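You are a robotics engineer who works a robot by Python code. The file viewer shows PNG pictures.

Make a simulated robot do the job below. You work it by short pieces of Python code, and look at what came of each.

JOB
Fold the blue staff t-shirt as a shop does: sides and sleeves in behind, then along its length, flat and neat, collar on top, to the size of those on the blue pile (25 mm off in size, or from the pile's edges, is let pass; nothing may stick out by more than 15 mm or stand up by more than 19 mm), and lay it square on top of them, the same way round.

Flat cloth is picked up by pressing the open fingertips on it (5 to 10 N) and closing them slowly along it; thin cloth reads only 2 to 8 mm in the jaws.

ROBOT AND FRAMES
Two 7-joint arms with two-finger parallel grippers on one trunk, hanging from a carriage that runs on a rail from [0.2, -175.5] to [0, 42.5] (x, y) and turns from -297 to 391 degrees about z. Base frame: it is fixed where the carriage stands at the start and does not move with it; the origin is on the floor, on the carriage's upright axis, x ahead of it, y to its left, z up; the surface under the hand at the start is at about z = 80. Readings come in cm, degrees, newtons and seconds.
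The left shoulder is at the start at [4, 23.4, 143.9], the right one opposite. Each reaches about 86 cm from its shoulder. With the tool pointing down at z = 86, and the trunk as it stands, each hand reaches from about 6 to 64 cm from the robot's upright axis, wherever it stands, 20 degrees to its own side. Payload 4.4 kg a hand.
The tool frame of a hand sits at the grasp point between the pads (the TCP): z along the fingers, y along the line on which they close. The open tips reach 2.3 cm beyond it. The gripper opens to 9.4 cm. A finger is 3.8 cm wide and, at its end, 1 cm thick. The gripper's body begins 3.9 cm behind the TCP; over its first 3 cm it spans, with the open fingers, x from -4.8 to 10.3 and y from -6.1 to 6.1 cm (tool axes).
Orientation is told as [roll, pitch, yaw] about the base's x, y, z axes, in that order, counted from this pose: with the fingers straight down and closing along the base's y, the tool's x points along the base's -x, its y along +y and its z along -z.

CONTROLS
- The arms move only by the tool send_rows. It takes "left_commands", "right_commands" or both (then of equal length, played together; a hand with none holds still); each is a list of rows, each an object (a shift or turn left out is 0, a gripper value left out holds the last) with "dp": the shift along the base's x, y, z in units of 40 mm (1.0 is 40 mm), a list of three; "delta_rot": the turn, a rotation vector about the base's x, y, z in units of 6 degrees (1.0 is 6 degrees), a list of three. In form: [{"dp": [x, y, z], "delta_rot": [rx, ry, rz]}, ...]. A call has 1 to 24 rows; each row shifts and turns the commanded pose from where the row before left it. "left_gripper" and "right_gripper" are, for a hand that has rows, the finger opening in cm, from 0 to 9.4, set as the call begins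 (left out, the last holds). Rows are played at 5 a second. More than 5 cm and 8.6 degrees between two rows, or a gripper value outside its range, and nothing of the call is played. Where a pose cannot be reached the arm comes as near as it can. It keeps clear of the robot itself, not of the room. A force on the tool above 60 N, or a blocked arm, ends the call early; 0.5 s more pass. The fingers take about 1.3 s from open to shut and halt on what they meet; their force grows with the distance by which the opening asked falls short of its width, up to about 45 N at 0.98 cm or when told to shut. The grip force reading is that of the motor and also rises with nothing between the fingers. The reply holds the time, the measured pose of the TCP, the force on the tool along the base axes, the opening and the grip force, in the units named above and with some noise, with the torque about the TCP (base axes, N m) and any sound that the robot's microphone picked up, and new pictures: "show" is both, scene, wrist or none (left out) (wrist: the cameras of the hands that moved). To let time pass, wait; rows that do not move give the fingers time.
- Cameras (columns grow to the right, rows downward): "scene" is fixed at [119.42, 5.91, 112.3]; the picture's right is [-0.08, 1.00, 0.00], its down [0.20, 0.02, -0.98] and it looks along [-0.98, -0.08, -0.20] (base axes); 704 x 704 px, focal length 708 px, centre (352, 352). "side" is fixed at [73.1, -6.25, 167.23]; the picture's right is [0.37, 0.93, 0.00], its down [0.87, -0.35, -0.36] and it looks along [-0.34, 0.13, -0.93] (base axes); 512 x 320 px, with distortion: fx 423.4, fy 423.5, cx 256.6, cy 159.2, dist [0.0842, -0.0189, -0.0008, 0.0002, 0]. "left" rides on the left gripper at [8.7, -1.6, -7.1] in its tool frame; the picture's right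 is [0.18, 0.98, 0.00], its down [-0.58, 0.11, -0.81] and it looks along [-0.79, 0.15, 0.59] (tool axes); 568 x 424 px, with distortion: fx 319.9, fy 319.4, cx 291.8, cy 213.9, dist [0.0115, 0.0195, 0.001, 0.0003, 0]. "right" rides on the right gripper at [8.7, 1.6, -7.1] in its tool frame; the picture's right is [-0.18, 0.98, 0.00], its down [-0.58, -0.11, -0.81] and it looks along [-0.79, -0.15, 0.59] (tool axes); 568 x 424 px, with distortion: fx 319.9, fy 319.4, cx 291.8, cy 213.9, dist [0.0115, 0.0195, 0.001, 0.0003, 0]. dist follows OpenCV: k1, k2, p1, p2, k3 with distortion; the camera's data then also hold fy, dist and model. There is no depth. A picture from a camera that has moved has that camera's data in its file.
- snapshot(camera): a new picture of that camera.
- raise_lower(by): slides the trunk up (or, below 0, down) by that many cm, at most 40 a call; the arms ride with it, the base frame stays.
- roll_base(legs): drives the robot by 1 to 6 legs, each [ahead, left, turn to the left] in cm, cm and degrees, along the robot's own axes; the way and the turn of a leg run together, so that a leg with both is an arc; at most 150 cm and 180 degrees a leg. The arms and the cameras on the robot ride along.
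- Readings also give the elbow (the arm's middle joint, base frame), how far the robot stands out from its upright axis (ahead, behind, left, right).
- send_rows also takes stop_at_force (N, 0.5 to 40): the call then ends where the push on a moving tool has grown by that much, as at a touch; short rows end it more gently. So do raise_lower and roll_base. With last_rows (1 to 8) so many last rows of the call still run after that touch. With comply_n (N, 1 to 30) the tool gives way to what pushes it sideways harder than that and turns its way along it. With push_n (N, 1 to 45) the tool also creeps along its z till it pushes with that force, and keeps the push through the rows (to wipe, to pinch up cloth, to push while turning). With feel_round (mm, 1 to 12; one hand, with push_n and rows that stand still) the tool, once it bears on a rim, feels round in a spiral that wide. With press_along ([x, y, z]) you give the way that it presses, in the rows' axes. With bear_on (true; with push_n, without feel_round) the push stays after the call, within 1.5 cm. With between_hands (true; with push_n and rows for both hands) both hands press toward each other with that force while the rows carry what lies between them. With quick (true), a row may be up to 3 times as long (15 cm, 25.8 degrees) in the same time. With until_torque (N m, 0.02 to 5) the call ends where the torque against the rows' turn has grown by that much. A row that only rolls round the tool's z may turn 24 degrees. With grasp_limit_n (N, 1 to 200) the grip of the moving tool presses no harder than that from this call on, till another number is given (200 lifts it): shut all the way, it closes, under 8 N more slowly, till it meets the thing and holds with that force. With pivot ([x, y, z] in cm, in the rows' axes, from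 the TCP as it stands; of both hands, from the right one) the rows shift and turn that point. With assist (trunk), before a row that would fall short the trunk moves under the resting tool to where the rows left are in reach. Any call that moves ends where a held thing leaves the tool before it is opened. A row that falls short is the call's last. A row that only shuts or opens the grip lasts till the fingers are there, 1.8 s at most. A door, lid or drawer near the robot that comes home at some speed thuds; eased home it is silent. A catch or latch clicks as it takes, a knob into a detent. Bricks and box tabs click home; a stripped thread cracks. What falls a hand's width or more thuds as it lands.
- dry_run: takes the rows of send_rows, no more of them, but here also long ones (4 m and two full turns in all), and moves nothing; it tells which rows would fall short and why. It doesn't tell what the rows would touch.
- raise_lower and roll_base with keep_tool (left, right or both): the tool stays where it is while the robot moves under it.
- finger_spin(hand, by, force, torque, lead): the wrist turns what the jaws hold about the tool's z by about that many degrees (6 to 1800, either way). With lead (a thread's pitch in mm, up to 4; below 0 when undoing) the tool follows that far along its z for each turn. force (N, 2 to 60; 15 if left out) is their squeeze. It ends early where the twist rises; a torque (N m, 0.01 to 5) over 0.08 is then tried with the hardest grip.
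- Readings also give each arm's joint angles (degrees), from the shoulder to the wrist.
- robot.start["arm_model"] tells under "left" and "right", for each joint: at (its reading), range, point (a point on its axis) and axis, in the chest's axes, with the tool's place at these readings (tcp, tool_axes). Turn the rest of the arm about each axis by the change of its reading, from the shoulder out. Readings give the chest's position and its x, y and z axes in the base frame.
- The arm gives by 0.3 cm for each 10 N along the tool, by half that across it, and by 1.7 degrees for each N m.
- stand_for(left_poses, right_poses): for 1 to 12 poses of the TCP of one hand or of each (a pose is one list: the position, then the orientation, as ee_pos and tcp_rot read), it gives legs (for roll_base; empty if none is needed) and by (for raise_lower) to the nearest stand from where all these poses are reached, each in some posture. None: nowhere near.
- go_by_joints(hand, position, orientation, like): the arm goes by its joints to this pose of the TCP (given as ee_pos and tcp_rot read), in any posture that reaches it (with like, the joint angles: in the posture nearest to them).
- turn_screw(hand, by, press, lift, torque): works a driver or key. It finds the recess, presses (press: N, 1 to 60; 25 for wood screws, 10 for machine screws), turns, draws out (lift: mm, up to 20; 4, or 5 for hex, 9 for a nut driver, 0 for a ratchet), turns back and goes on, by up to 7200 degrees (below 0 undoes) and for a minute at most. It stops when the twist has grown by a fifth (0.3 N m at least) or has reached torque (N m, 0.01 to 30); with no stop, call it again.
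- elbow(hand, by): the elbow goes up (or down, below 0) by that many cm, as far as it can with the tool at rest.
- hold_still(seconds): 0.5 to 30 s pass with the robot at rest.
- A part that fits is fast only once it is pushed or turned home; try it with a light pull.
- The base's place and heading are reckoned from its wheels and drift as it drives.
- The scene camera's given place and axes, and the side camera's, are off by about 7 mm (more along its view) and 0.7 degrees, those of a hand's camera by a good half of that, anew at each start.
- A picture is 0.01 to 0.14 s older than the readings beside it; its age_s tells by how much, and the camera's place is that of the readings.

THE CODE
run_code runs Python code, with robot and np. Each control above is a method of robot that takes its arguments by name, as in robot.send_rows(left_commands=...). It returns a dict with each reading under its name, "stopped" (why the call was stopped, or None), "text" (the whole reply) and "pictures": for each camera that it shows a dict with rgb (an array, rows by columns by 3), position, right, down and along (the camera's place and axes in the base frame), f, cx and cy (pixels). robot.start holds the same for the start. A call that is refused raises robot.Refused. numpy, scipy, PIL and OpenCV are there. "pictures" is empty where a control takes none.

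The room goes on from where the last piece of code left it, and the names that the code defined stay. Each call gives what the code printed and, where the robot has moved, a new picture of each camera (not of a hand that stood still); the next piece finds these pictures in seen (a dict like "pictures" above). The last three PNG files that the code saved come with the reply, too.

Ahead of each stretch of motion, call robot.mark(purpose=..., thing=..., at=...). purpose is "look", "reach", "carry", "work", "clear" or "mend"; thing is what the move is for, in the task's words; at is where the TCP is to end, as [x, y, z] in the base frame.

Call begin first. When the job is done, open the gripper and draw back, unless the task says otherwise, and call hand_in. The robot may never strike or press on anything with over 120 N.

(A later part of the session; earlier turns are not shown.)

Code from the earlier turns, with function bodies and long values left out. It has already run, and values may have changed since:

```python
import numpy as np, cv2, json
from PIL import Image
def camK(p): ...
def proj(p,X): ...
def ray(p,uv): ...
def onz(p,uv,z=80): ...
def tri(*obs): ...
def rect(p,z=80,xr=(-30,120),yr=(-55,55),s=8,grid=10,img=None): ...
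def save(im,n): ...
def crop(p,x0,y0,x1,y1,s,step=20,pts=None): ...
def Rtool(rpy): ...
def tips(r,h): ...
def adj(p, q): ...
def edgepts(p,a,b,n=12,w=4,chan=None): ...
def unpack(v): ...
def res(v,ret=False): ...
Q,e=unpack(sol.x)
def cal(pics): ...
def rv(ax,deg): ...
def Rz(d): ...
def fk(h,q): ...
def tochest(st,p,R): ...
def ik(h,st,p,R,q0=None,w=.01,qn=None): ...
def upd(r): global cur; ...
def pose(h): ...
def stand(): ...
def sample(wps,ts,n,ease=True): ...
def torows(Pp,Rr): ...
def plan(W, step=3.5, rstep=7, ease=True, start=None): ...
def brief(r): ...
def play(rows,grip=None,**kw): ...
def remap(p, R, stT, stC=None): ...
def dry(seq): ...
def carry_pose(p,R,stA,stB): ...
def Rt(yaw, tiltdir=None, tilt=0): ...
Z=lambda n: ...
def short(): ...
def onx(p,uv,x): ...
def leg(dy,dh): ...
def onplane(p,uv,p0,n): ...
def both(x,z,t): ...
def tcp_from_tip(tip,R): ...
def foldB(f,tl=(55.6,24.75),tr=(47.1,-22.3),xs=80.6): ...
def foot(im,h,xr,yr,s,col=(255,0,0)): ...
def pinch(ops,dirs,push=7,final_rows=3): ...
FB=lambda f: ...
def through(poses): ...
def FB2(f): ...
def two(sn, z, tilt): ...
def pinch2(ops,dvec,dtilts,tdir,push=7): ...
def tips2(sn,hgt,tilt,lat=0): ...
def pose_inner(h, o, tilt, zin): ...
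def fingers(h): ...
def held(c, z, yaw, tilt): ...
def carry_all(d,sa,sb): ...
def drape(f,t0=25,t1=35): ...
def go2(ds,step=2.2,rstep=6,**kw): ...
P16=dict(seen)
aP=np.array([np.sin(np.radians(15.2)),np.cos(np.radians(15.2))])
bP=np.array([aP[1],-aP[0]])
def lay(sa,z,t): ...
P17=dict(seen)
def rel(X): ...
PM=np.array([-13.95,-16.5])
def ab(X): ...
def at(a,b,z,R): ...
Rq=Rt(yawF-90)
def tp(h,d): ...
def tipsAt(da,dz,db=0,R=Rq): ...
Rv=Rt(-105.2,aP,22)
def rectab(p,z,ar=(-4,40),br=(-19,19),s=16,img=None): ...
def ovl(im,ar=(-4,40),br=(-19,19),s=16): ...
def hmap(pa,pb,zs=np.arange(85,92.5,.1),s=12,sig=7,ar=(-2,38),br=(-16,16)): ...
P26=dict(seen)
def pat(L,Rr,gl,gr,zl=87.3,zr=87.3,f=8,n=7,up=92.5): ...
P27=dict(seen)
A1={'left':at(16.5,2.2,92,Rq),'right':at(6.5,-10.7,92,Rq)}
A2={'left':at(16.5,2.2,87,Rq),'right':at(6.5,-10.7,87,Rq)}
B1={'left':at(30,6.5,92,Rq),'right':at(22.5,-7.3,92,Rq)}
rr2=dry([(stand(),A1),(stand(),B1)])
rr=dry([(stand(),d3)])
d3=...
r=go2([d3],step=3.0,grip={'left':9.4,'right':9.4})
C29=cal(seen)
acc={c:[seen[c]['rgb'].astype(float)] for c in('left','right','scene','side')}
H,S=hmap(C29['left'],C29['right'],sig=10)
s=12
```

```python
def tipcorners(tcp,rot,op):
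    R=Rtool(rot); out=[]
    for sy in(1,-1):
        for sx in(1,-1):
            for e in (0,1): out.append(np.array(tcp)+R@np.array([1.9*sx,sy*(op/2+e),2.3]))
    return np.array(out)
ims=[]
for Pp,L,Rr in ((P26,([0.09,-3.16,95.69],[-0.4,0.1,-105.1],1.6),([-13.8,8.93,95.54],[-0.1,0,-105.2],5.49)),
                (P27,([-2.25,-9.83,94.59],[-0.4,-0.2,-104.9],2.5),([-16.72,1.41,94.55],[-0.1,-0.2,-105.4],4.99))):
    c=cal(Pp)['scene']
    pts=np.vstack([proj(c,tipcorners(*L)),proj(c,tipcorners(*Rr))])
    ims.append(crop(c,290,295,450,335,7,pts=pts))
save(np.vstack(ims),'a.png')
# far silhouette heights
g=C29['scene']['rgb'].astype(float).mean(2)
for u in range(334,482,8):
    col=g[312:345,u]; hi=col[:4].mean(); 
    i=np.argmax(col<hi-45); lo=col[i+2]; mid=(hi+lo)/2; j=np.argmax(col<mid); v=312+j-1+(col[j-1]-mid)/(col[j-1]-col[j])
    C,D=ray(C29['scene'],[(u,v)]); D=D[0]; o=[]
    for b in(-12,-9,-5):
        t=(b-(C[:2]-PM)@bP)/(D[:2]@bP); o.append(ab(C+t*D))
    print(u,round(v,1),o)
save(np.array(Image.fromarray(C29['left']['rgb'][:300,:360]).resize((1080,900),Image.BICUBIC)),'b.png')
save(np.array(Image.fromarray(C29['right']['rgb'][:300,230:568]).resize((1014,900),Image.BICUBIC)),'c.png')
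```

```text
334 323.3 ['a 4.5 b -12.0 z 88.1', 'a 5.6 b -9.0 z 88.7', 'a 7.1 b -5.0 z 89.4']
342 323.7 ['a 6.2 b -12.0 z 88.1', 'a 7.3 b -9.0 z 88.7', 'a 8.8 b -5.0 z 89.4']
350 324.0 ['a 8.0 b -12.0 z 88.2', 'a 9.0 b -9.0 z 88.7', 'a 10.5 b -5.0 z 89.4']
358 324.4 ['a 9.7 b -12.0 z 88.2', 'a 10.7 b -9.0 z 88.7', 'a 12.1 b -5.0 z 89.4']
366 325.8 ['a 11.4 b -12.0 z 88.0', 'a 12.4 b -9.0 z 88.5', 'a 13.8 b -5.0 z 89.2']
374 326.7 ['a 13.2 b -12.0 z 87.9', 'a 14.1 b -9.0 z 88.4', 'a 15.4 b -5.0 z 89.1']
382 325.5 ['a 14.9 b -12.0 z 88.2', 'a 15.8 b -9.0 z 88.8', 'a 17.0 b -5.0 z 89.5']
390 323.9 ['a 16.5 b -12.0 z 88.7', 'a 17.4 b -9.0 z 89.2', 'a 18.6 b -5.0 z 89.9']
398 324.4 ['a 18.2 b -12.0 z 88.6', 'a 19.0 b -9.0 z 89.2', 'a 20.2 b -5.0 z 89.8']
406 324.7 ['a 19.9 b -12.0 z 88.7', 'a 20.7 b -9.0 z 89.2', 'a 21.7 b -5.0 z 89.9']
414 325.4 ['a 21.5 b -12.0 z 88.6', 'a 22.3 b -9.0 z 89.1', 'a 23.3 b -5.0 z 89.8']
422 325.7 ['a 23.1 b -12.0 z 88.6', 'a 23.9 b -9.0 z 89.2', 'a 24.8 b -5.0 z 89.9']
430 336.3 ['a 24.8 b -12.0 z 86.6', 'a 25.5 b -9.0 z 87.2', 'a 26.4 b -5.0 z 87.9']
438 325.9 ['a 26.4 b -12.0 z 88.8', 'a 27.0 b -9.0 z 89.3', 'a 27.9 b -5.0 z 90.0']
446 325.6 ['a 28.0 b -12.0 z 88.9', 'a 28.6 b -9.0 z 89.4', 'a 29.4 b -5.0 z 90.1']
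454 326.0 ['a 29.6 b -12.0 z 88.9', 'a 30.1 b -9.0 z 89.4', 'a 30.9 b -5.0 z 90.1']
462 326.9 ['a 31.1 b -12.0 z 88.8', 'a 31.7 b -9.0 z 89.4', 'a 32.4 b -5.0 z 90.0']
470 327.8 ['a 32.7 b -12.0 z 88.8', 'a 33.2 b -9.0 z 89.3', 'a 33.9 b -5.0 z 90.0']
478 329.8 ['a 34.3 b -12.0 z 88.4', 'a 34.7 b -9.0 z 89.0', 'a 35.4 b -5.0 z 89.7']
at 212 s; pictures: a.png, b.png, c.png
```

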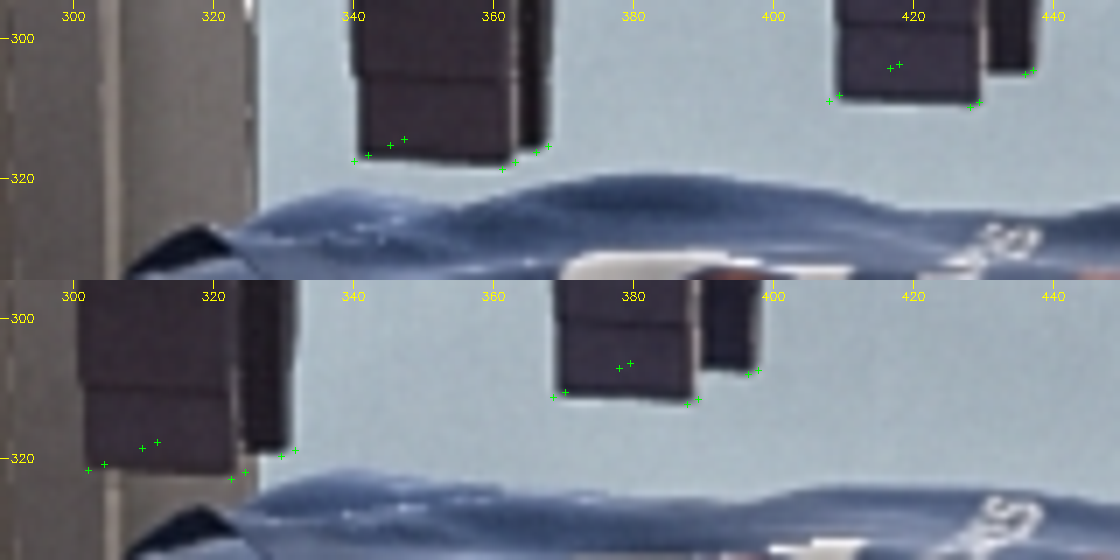

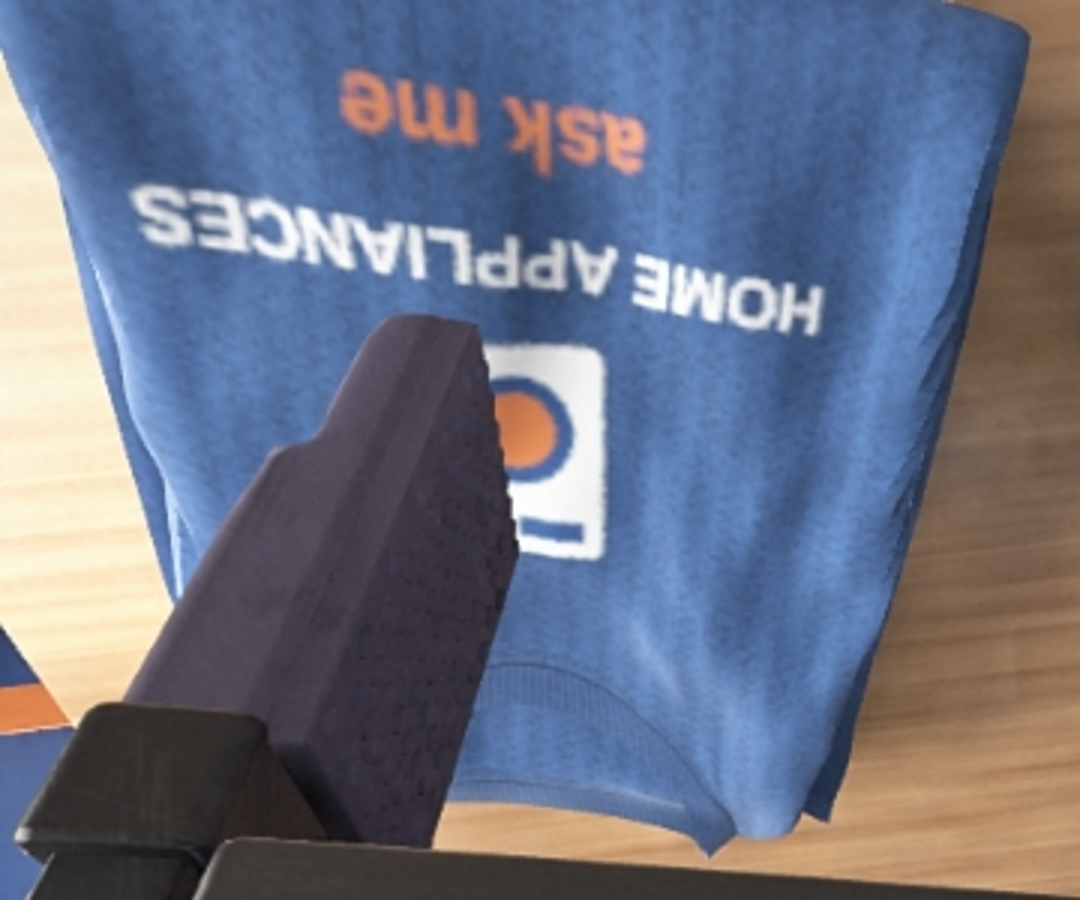

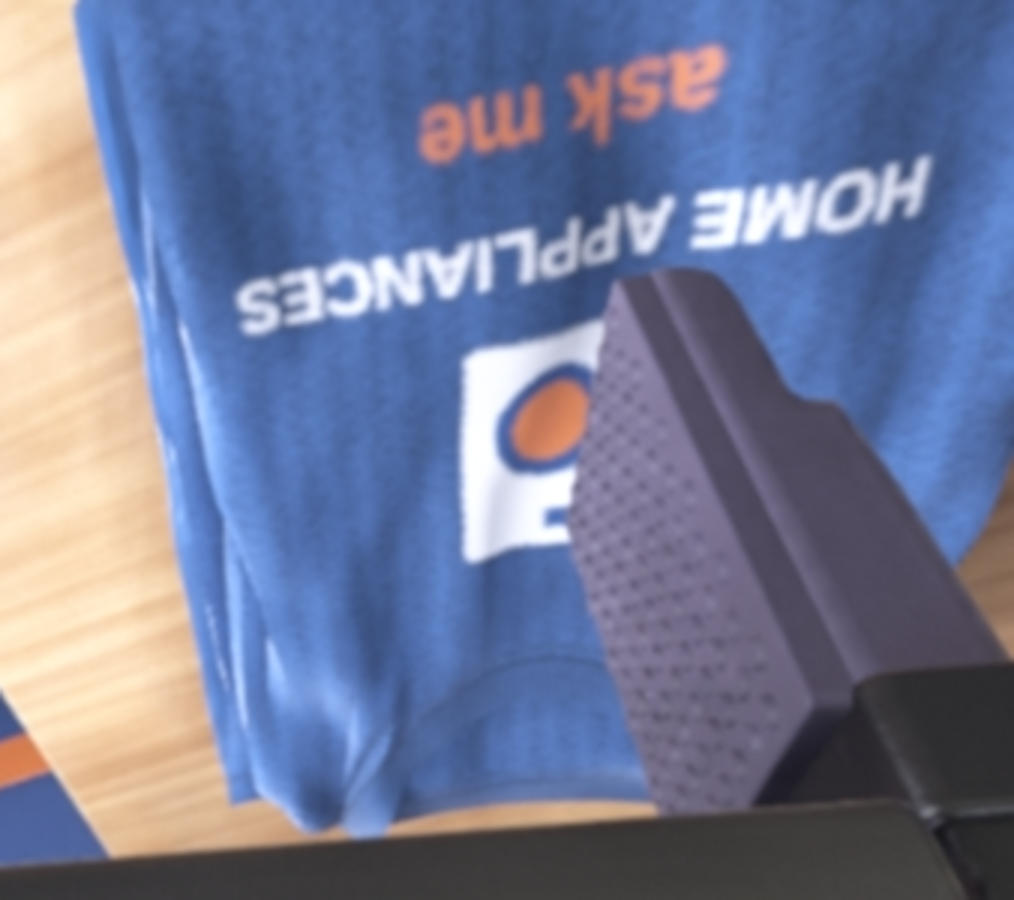

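```python
F={'logo far-low':{'right':(230+463/3-.33,353/3-.33),'scene':(411.5,332.6)},
   'logo far-top':{'right':(230+467/3-.33,563/3-.33),'scene':(371,334.3)},
   'logo near-low':{'left':(603/3-.33,347/3-.33),'scene':(406,345)},
   'logo near-top':{'left':(603/3-.33,560/3-.33),'scene':(364.3,343.6)},
   'S':{'left':(160/3-.33,216/3-.33),'right':(230+258/3-.33,310/3-.33),'scene':(434,328.2)},
   'e':{'left':(366/3-.33,101/3-.33),'right':(230+441/3-.33,141/3-.33),'scene':(448,335.5)},
   'H':{'left':(803/3-.33,309/3-.33),'right':(230+906/3-.33,188/3-.33),'scene':(411.5,349.3)}}
for k,o in F.items():
    X,res=tri(*[(C29[c],np.array(uv)) for c,uv in o.items()]); print(k,ab(X),res)
    if len(o)==3:
        X,res=tri(*[(C29[c],np.array(uv)) for c,uv in o.items() if c!='scene']); print('   hands only',ab(X))
for nm,c,uv in (('near fold corner','left',(1029/3,40/3)),('near edge mid','left',(945/3,450/3)),('near hem corner','left',(830/3,820/3)),('far fold','right',(230+76/3,10/3)),('far mid','right',(230+158/3,430/3)),('far hem','right',(230+231/3,802/3))):
    print(nm,[ab(onz(C29[c],[uv],z)[0]) for z in (86.2,87.2)])
save(crop(C29['scene'],355,318,465,358,10,step=10),'a.png')
```

```text
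logo far-low a 23.5 b -3.2 z 88.7 [array([0.6, 2.4]), array([1.2, 0.4])]
logo far-top a 15.5 b -3.1 z 87.9 [array([0.2, 0.6]), array([0.3, 0.2])]
logo near-low a 24.0 b 2.5 z 87.4 [array([0.3, 1.9]), array([1. , 0.3])]
logo near-top a 15.9 b 2.7 z 87.3 [array([-0.1, -0.7]), array([-0.4, -0.2])]
S a 26.2 b -9.9 z 88.7 [array([3.6, 2.2]), array([-1.7,  0.1]), array([ 0.7, -0.4])]
   hands only a 26.5 b -9.7 z 89.6
e a 30.2 b -3.9 z 88.5 [array([2.5, 3.8]), array([-1.4, -1.1]), array([ 0.9, -0.3])]
   hands only a 30.4 b -3.9 z 89.1
H a 26.6 b 9.2 z 88.2 [array([1.1, 1.2]), array([-1.7, -0.5]), array([ 0.3, -0.3])]
   hands only a 26.7 b 9.1 z 88.7
near fold corner ['a 35.4 b 15.1 z 86.2', 'a 35.4 b 14.9 z 87.2']
near edge mid ['a 21.8 b 15.3 z 86.2', 'a 22.2 b 15.1 z 87.2']
near hem corner ['a 2.3 b 13.7 z 86.2', 'a 3.2 b 13.6 z 87.2']
far fold ['a 35.2 b -14.2 z 86.2', 'a 35.1 b -14.0 z 87.2']
far mid ['a 21.7 b -14.1 z 86.2', 'a 22.1 b -13.9 z 87.2']
far hem ['a 2.9 b -14.0 z 86.2', 'a 3.8 b -13.8 z 87.2']
at 212 s; pictures: a.png
```

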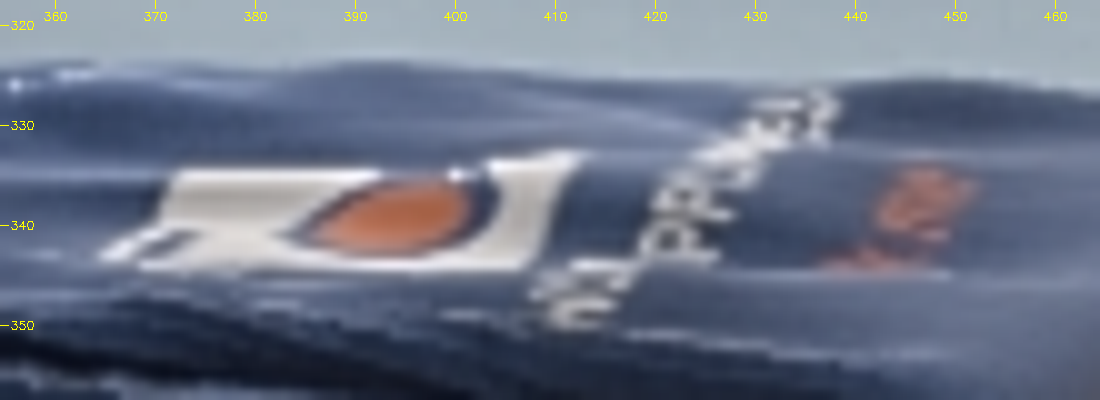

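```python
ks=sorted([k for k in globals() if k[0]=='P' and k[1:].isdigit()],key=lambda k:int(k[1:]))
corners=np.array([np.r_[PM+a*aP+b*bP,85.3] for a,b in((3.6,-13.6),(35.2,-13.6),(35.2,13.6),(3.6,13.6))])
for k in ks:
    v=globals()[k]
    if not isinstance(v,dict): continue
    for c in('left','right'):
        if c in v:
            p=adj(v[c],Q[c]); d=(corners-np.array(p['position']))@np.array(p['along'])
            uv=proj(p,corners); ok=(d>5)&(uv[:,0]>0)&(uv[:,0]<568)&(uv[:,1]>0)&(uv[:,1]<424)
            if ok.sum()>=2: print(k,c,ok.astype(int),ab(np.array(p['position'])),np.round(uv).astype(int).tolist())
print(Q)
P0=robot.start['pictures']; C0=cal(P0)
save(np.vstack([crop(P0['side'],70,0,260,55,6),crop(C29['side'],70,0,260,55,6)]),'a.png')
save(np.vstack([crop(P0['scene'],260,310,500,410,5),crop(C29['scene'],260,310,500,410,5)]),'b.png')
```

```text
P4 left [0 0 1 1] a 70.4 b 8.3 z 105.6 [[-90, 367], [-288, 253], [163, 251], [137, 337]]
P9 left [1 0 0 1] a 17.0 b 58.5 z 97.5 [[169, 362], [-31, 321], [-86, 258], [217, 334]]
P10 left [1 0 0 1] a 12.4 b 60.0 z 95.1 [[136, 376], [-95, 347], [-206, 288], [172, 349]]
P11 left [1 0 0 1] a 12.4 b 59.9 z 115.1 [[169, 279], [-1, 232], [-29, 139], [208, 224]]
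P12 left [1 1 1 1] a 58.0 b 43.1 z 97.1 [[313, 303], [192, 370], [254, 280], [383, 229]]
P13 left [1 1 1 1] a 65.1 b 40.4 z 88.7 [[344, 304], [251, 386], [332, 295], [417, 228]]
P14 left [1 1 1 1] a 65.2 b 41.9 z 97.1 [[386, 350], [265, 356], [363, 302], [496, 309]]
P15 left [1 1 1 1] a 63.0 b 43.7 z 89.3 [[372, 367], [248, 407], [345, 356], [477, 322]]
P16 left [1 1 0 0] a 31.8 b 21.5 z 138.8 [[532, 191], [364, 119], [448, -73], [771, 10]]
P16 right [0 0 1 1] a 32.3 b -20.0 z 138.7 [[-204, 3], [127, -86], [219, 115], [49, 189]]
P17 left [1 1 0 0] a 18.5 b 21.7 z 112.5 [[446, 299], [245, 178], [270, -57], [727, 129]]
P17 right [0 0 1 1] a 18.6 b -19.6 z 112.4 [[-200, 95], [314, -89], [339, 172], [127, 294]]
P18 left [0 1 1 0] a 35.8 b 21.7 z 120.3 [[625, 376], [394, 219], [548, 24], [-10000, -10000]]
P19 left [1 1 0 0] a 12.6 b 21.7 z 107.5 [[399, 309], [200, 176], [181, -77], [635, 135]]
P19 right [0 0 1 1] a 12.8 b -19.7 z 107.5 [[-97, 101], [410, -113], [386, 170], [177, 305]]
P20 left [1 1 0 1] a 3.3 b 21.8 z 97.0 [[293, 336], [98, 181], [-62, -133], [413, 154]]
P20 right [1 0 1 1] a 3.5 b -19.5 z 97.2 [[140, 114], [690, -202], [495, 174], [289, 335]]
P21 left [1 1 0 1] a 2.2 b 21.8 z 96.3 [[273, 333], [69, 184], [-148, -160], [368, 144]]
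P21 right [1 0 1 1] a 2.0 b -19.6 z 95.8 [[205, 102], [-10000, -10000], [530, 176], [311, 330]]
P22 left [1 1 0 0] a 5.3 b 21.8 z 110.7 [[283, 220], [43, 166], [-10000, -10000], [348, -4]]
P22 right [0 0 1 1] a 5.6 b -19.6 z 110.7 [[225, -41], [-10000, -10000], [551, 156], [299, 212]]
P25 left [1 0 1 1] a 34.4 b 8.3 z 121.5 [[72, 245], [-8, -67], [322, 13], [274, 263]]
P25 right [1 1 0 1] a 33.6 b -8.2 z 121.1 [[311, 262], [265, 5], [609, -80], [519, 246]]
P26 right [1 0 0 1] a 33.5 b -4.9 z 102.8 [[265, 252], [-10000, -10000], [-10000, -10000], [539, 228]]
P28 left [1 0 0 1] a 26.2 b 0.6 z 101.9 [[66, 192], [-10000, -10000], [-10000, -10000], [386, 227]]
P29 left [1 0 1 1] a 34.3 b 8.3 z 121.5 [[76, 244], [-1, -65], [326, 13], [277, 263]]
P29 right [1 1 0 1] a 33.7 b -8.3 z 121.2 [[309, 259], [263, 2], [607, -82], [515, 244]]
{'scene': array([-0.71,  0.35, -0.28, -0.38,  0.38,  0.17]), 'side': array([ 0.08,  0.1 , -0.62,  0.1 ,  0.47, -0.02]), 'left': array([-0.09, -0.39, -0.95,  0.02, -0.08, -0.06]), 'right': array([-0.02,  0.03, -0.27,  0.03, -0.08, -0.05])}
at 212 s; pictures: a.png, b.png
```

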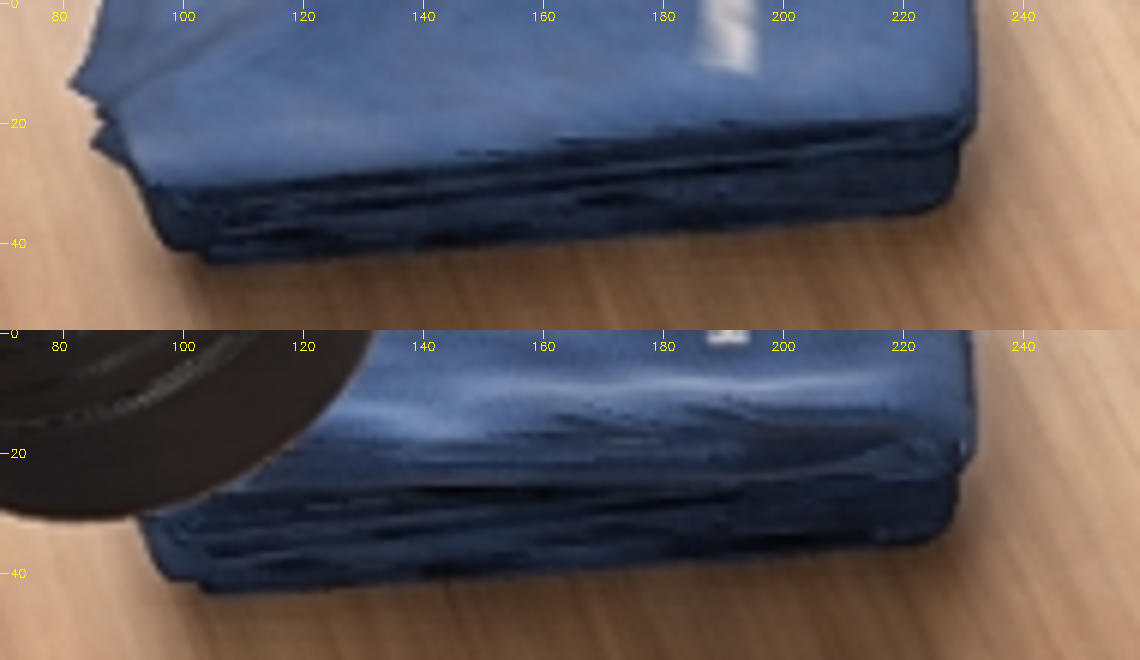

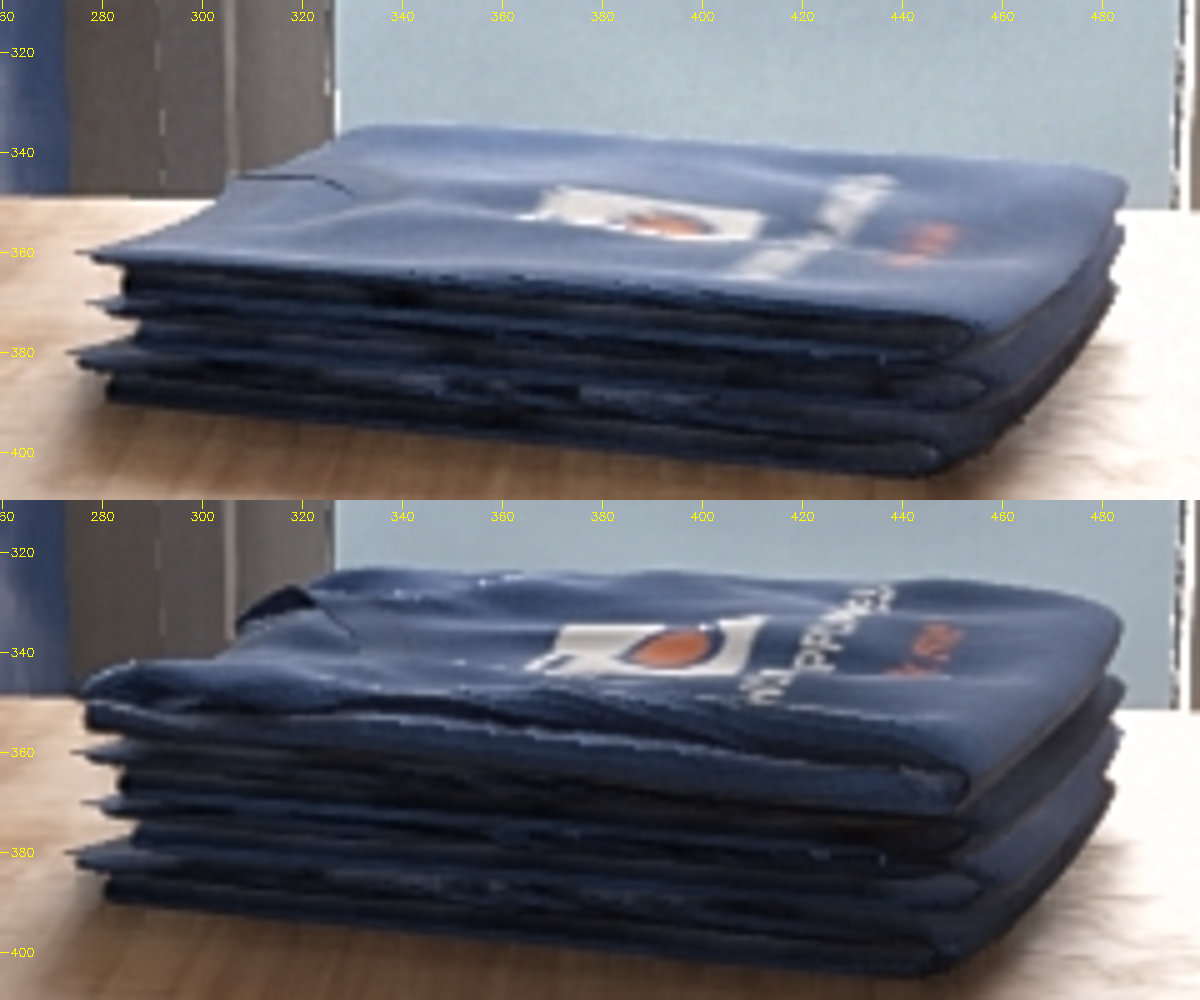

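```python
A=[ovl(rectab(adj(P16[c],Q[c]),85.0,s=13),s=13) for c in('left','right')]
B=[ovl(rectab(adj(P17[c],Q[c]),85.0,s=13),s=13) for c in('left','right')]
save(np.vstack([np.hstack(A),np.hstack(B)]),'a.png')
for u,v in((100,31),(140,27.5),(180,23),(220,19.5)): print('pile top edge',[ab(onz(C0['side'],[(u,v)],z)[0]) for z in (85,85.5)])
for u,v in((100,36),(140,32),(180,28),(220,24.5)): print('pile top-shirt lower',[ab(onz(C0['side'],[(u,v)],z)[0]) for z in (83.8,84.3)])
for u,v in((105,43.2),(140,41),(180,37.8),(220,35)): print('pile bottom',[ab(onz(C0['side'],[(u,v)],z)[0]) for z in (80.1,80.5)])
for u,v in((110,26.3),(140,26),(180,25.3),(220,23.5)): print('shirt lower',[ab(onz(C0['side'],[(u,v)],z)[0]) for z in (85.6,86.2)])
for u,v in((280,355.5),(340,358.5),(400,365.5),(445,371.5)):
    C,D=ray(C29['scene'],[(u,v)]); D=D[0]; print('scene lower',[ab(C+((b-(C[:2]-PM)@bP)/(D[:2]@bP))*D) for b in(13.5,15)])
```

```text
pile top edge ['a 4.8 b 13.8 z 85.0', 'a 5.0 b 14.2 z 85.5']
pile top edge ['a 13.9 b 13.7 z 85.0', 'a 14.1 b 14.1 z 85.5']
pile top edge ['a 23.3 b 13.3 z 85.0', 'a 23.3 b 13.8 z 85.5']
pile top edge ['a 32.7 b 13.3 z 85.0', 'a 32.7 b 13.7 z 85.5']
pile top-shirt lower ['a 4.4 b 14.3 z 83.8', 'a 4.6 b 14.7 z 84.3']
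pile top-shirt lower ['a 13.6 b 14.0 z 83.8', 'a 13.7 b 14.4 z 84.3']
pile top-shirt lower ['a 23.0 b 13.8 z 83.8', 'a 23.1 b 14.2 z 84.3']
pile top-shirt lower ['a 32.6 b 13.8 z 83.8', 'a 32.6 b 14.2 z 84.3']
pile bottom ['a 4.3 b 13.5 z 80.1', 'a 4.5 b 13.8 z 80.5']
pile bottom ['a 12.7 b 13.7 z 80.1', 'a 12.8 b 14.0 z 80.5']
pile bottom ['a 22.4 b 13.7 z 80.1', 'a 22.5 b 14.0 z 80.5']
pile bottom ['a 32.3 b 13.9 z 80.1', 'a 32.3 b 14.2 z 80.5']
shirt lower ['a 7.3 b 13.2 z 85.6', 'a 7.5 b 13.7 z 86.2']
shirt lower ['a 14.1 b 13.8 z 85.6', 'a 14.2 b 14.3 z 86.2']
shirt lower ['a 23.3 b 14.5 z 85.6', 'a 23.4 b 15.0 z 86.2']
shirt lower ['a 32.6 b 14.9 z 85.6', 'a 32.6 b 15.4 z 86.2']
scene lower ['a 4.0 b 13.5 z 86.4', 'a 4.8 b 15.0 z 86.7']
scene lower ['a 15.2 b 13.5 z 86.6', 'a 15.8 b 15.0 z 87.0']
scene lower ['a 25.8 b 13.5 z 86.2', 'a 26.2 b 15.0 z 86.6']
scene lower ['a 33.3 b 13.5 z 85.8', 'a 33.6 b 15.0 z 86.1']
at 212 s; pictures: a.png
```

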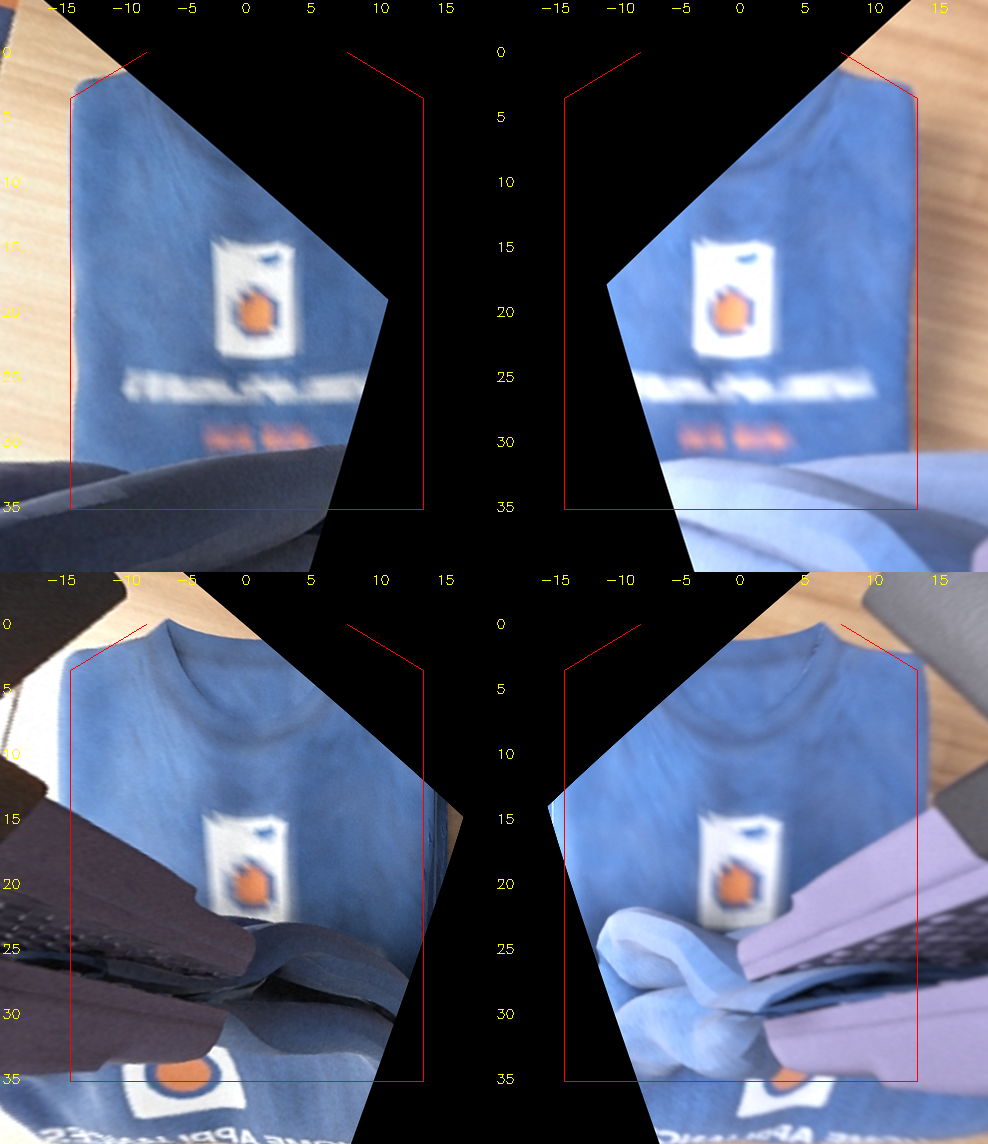

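Request:
hand_in()

```text
Handed in.
```

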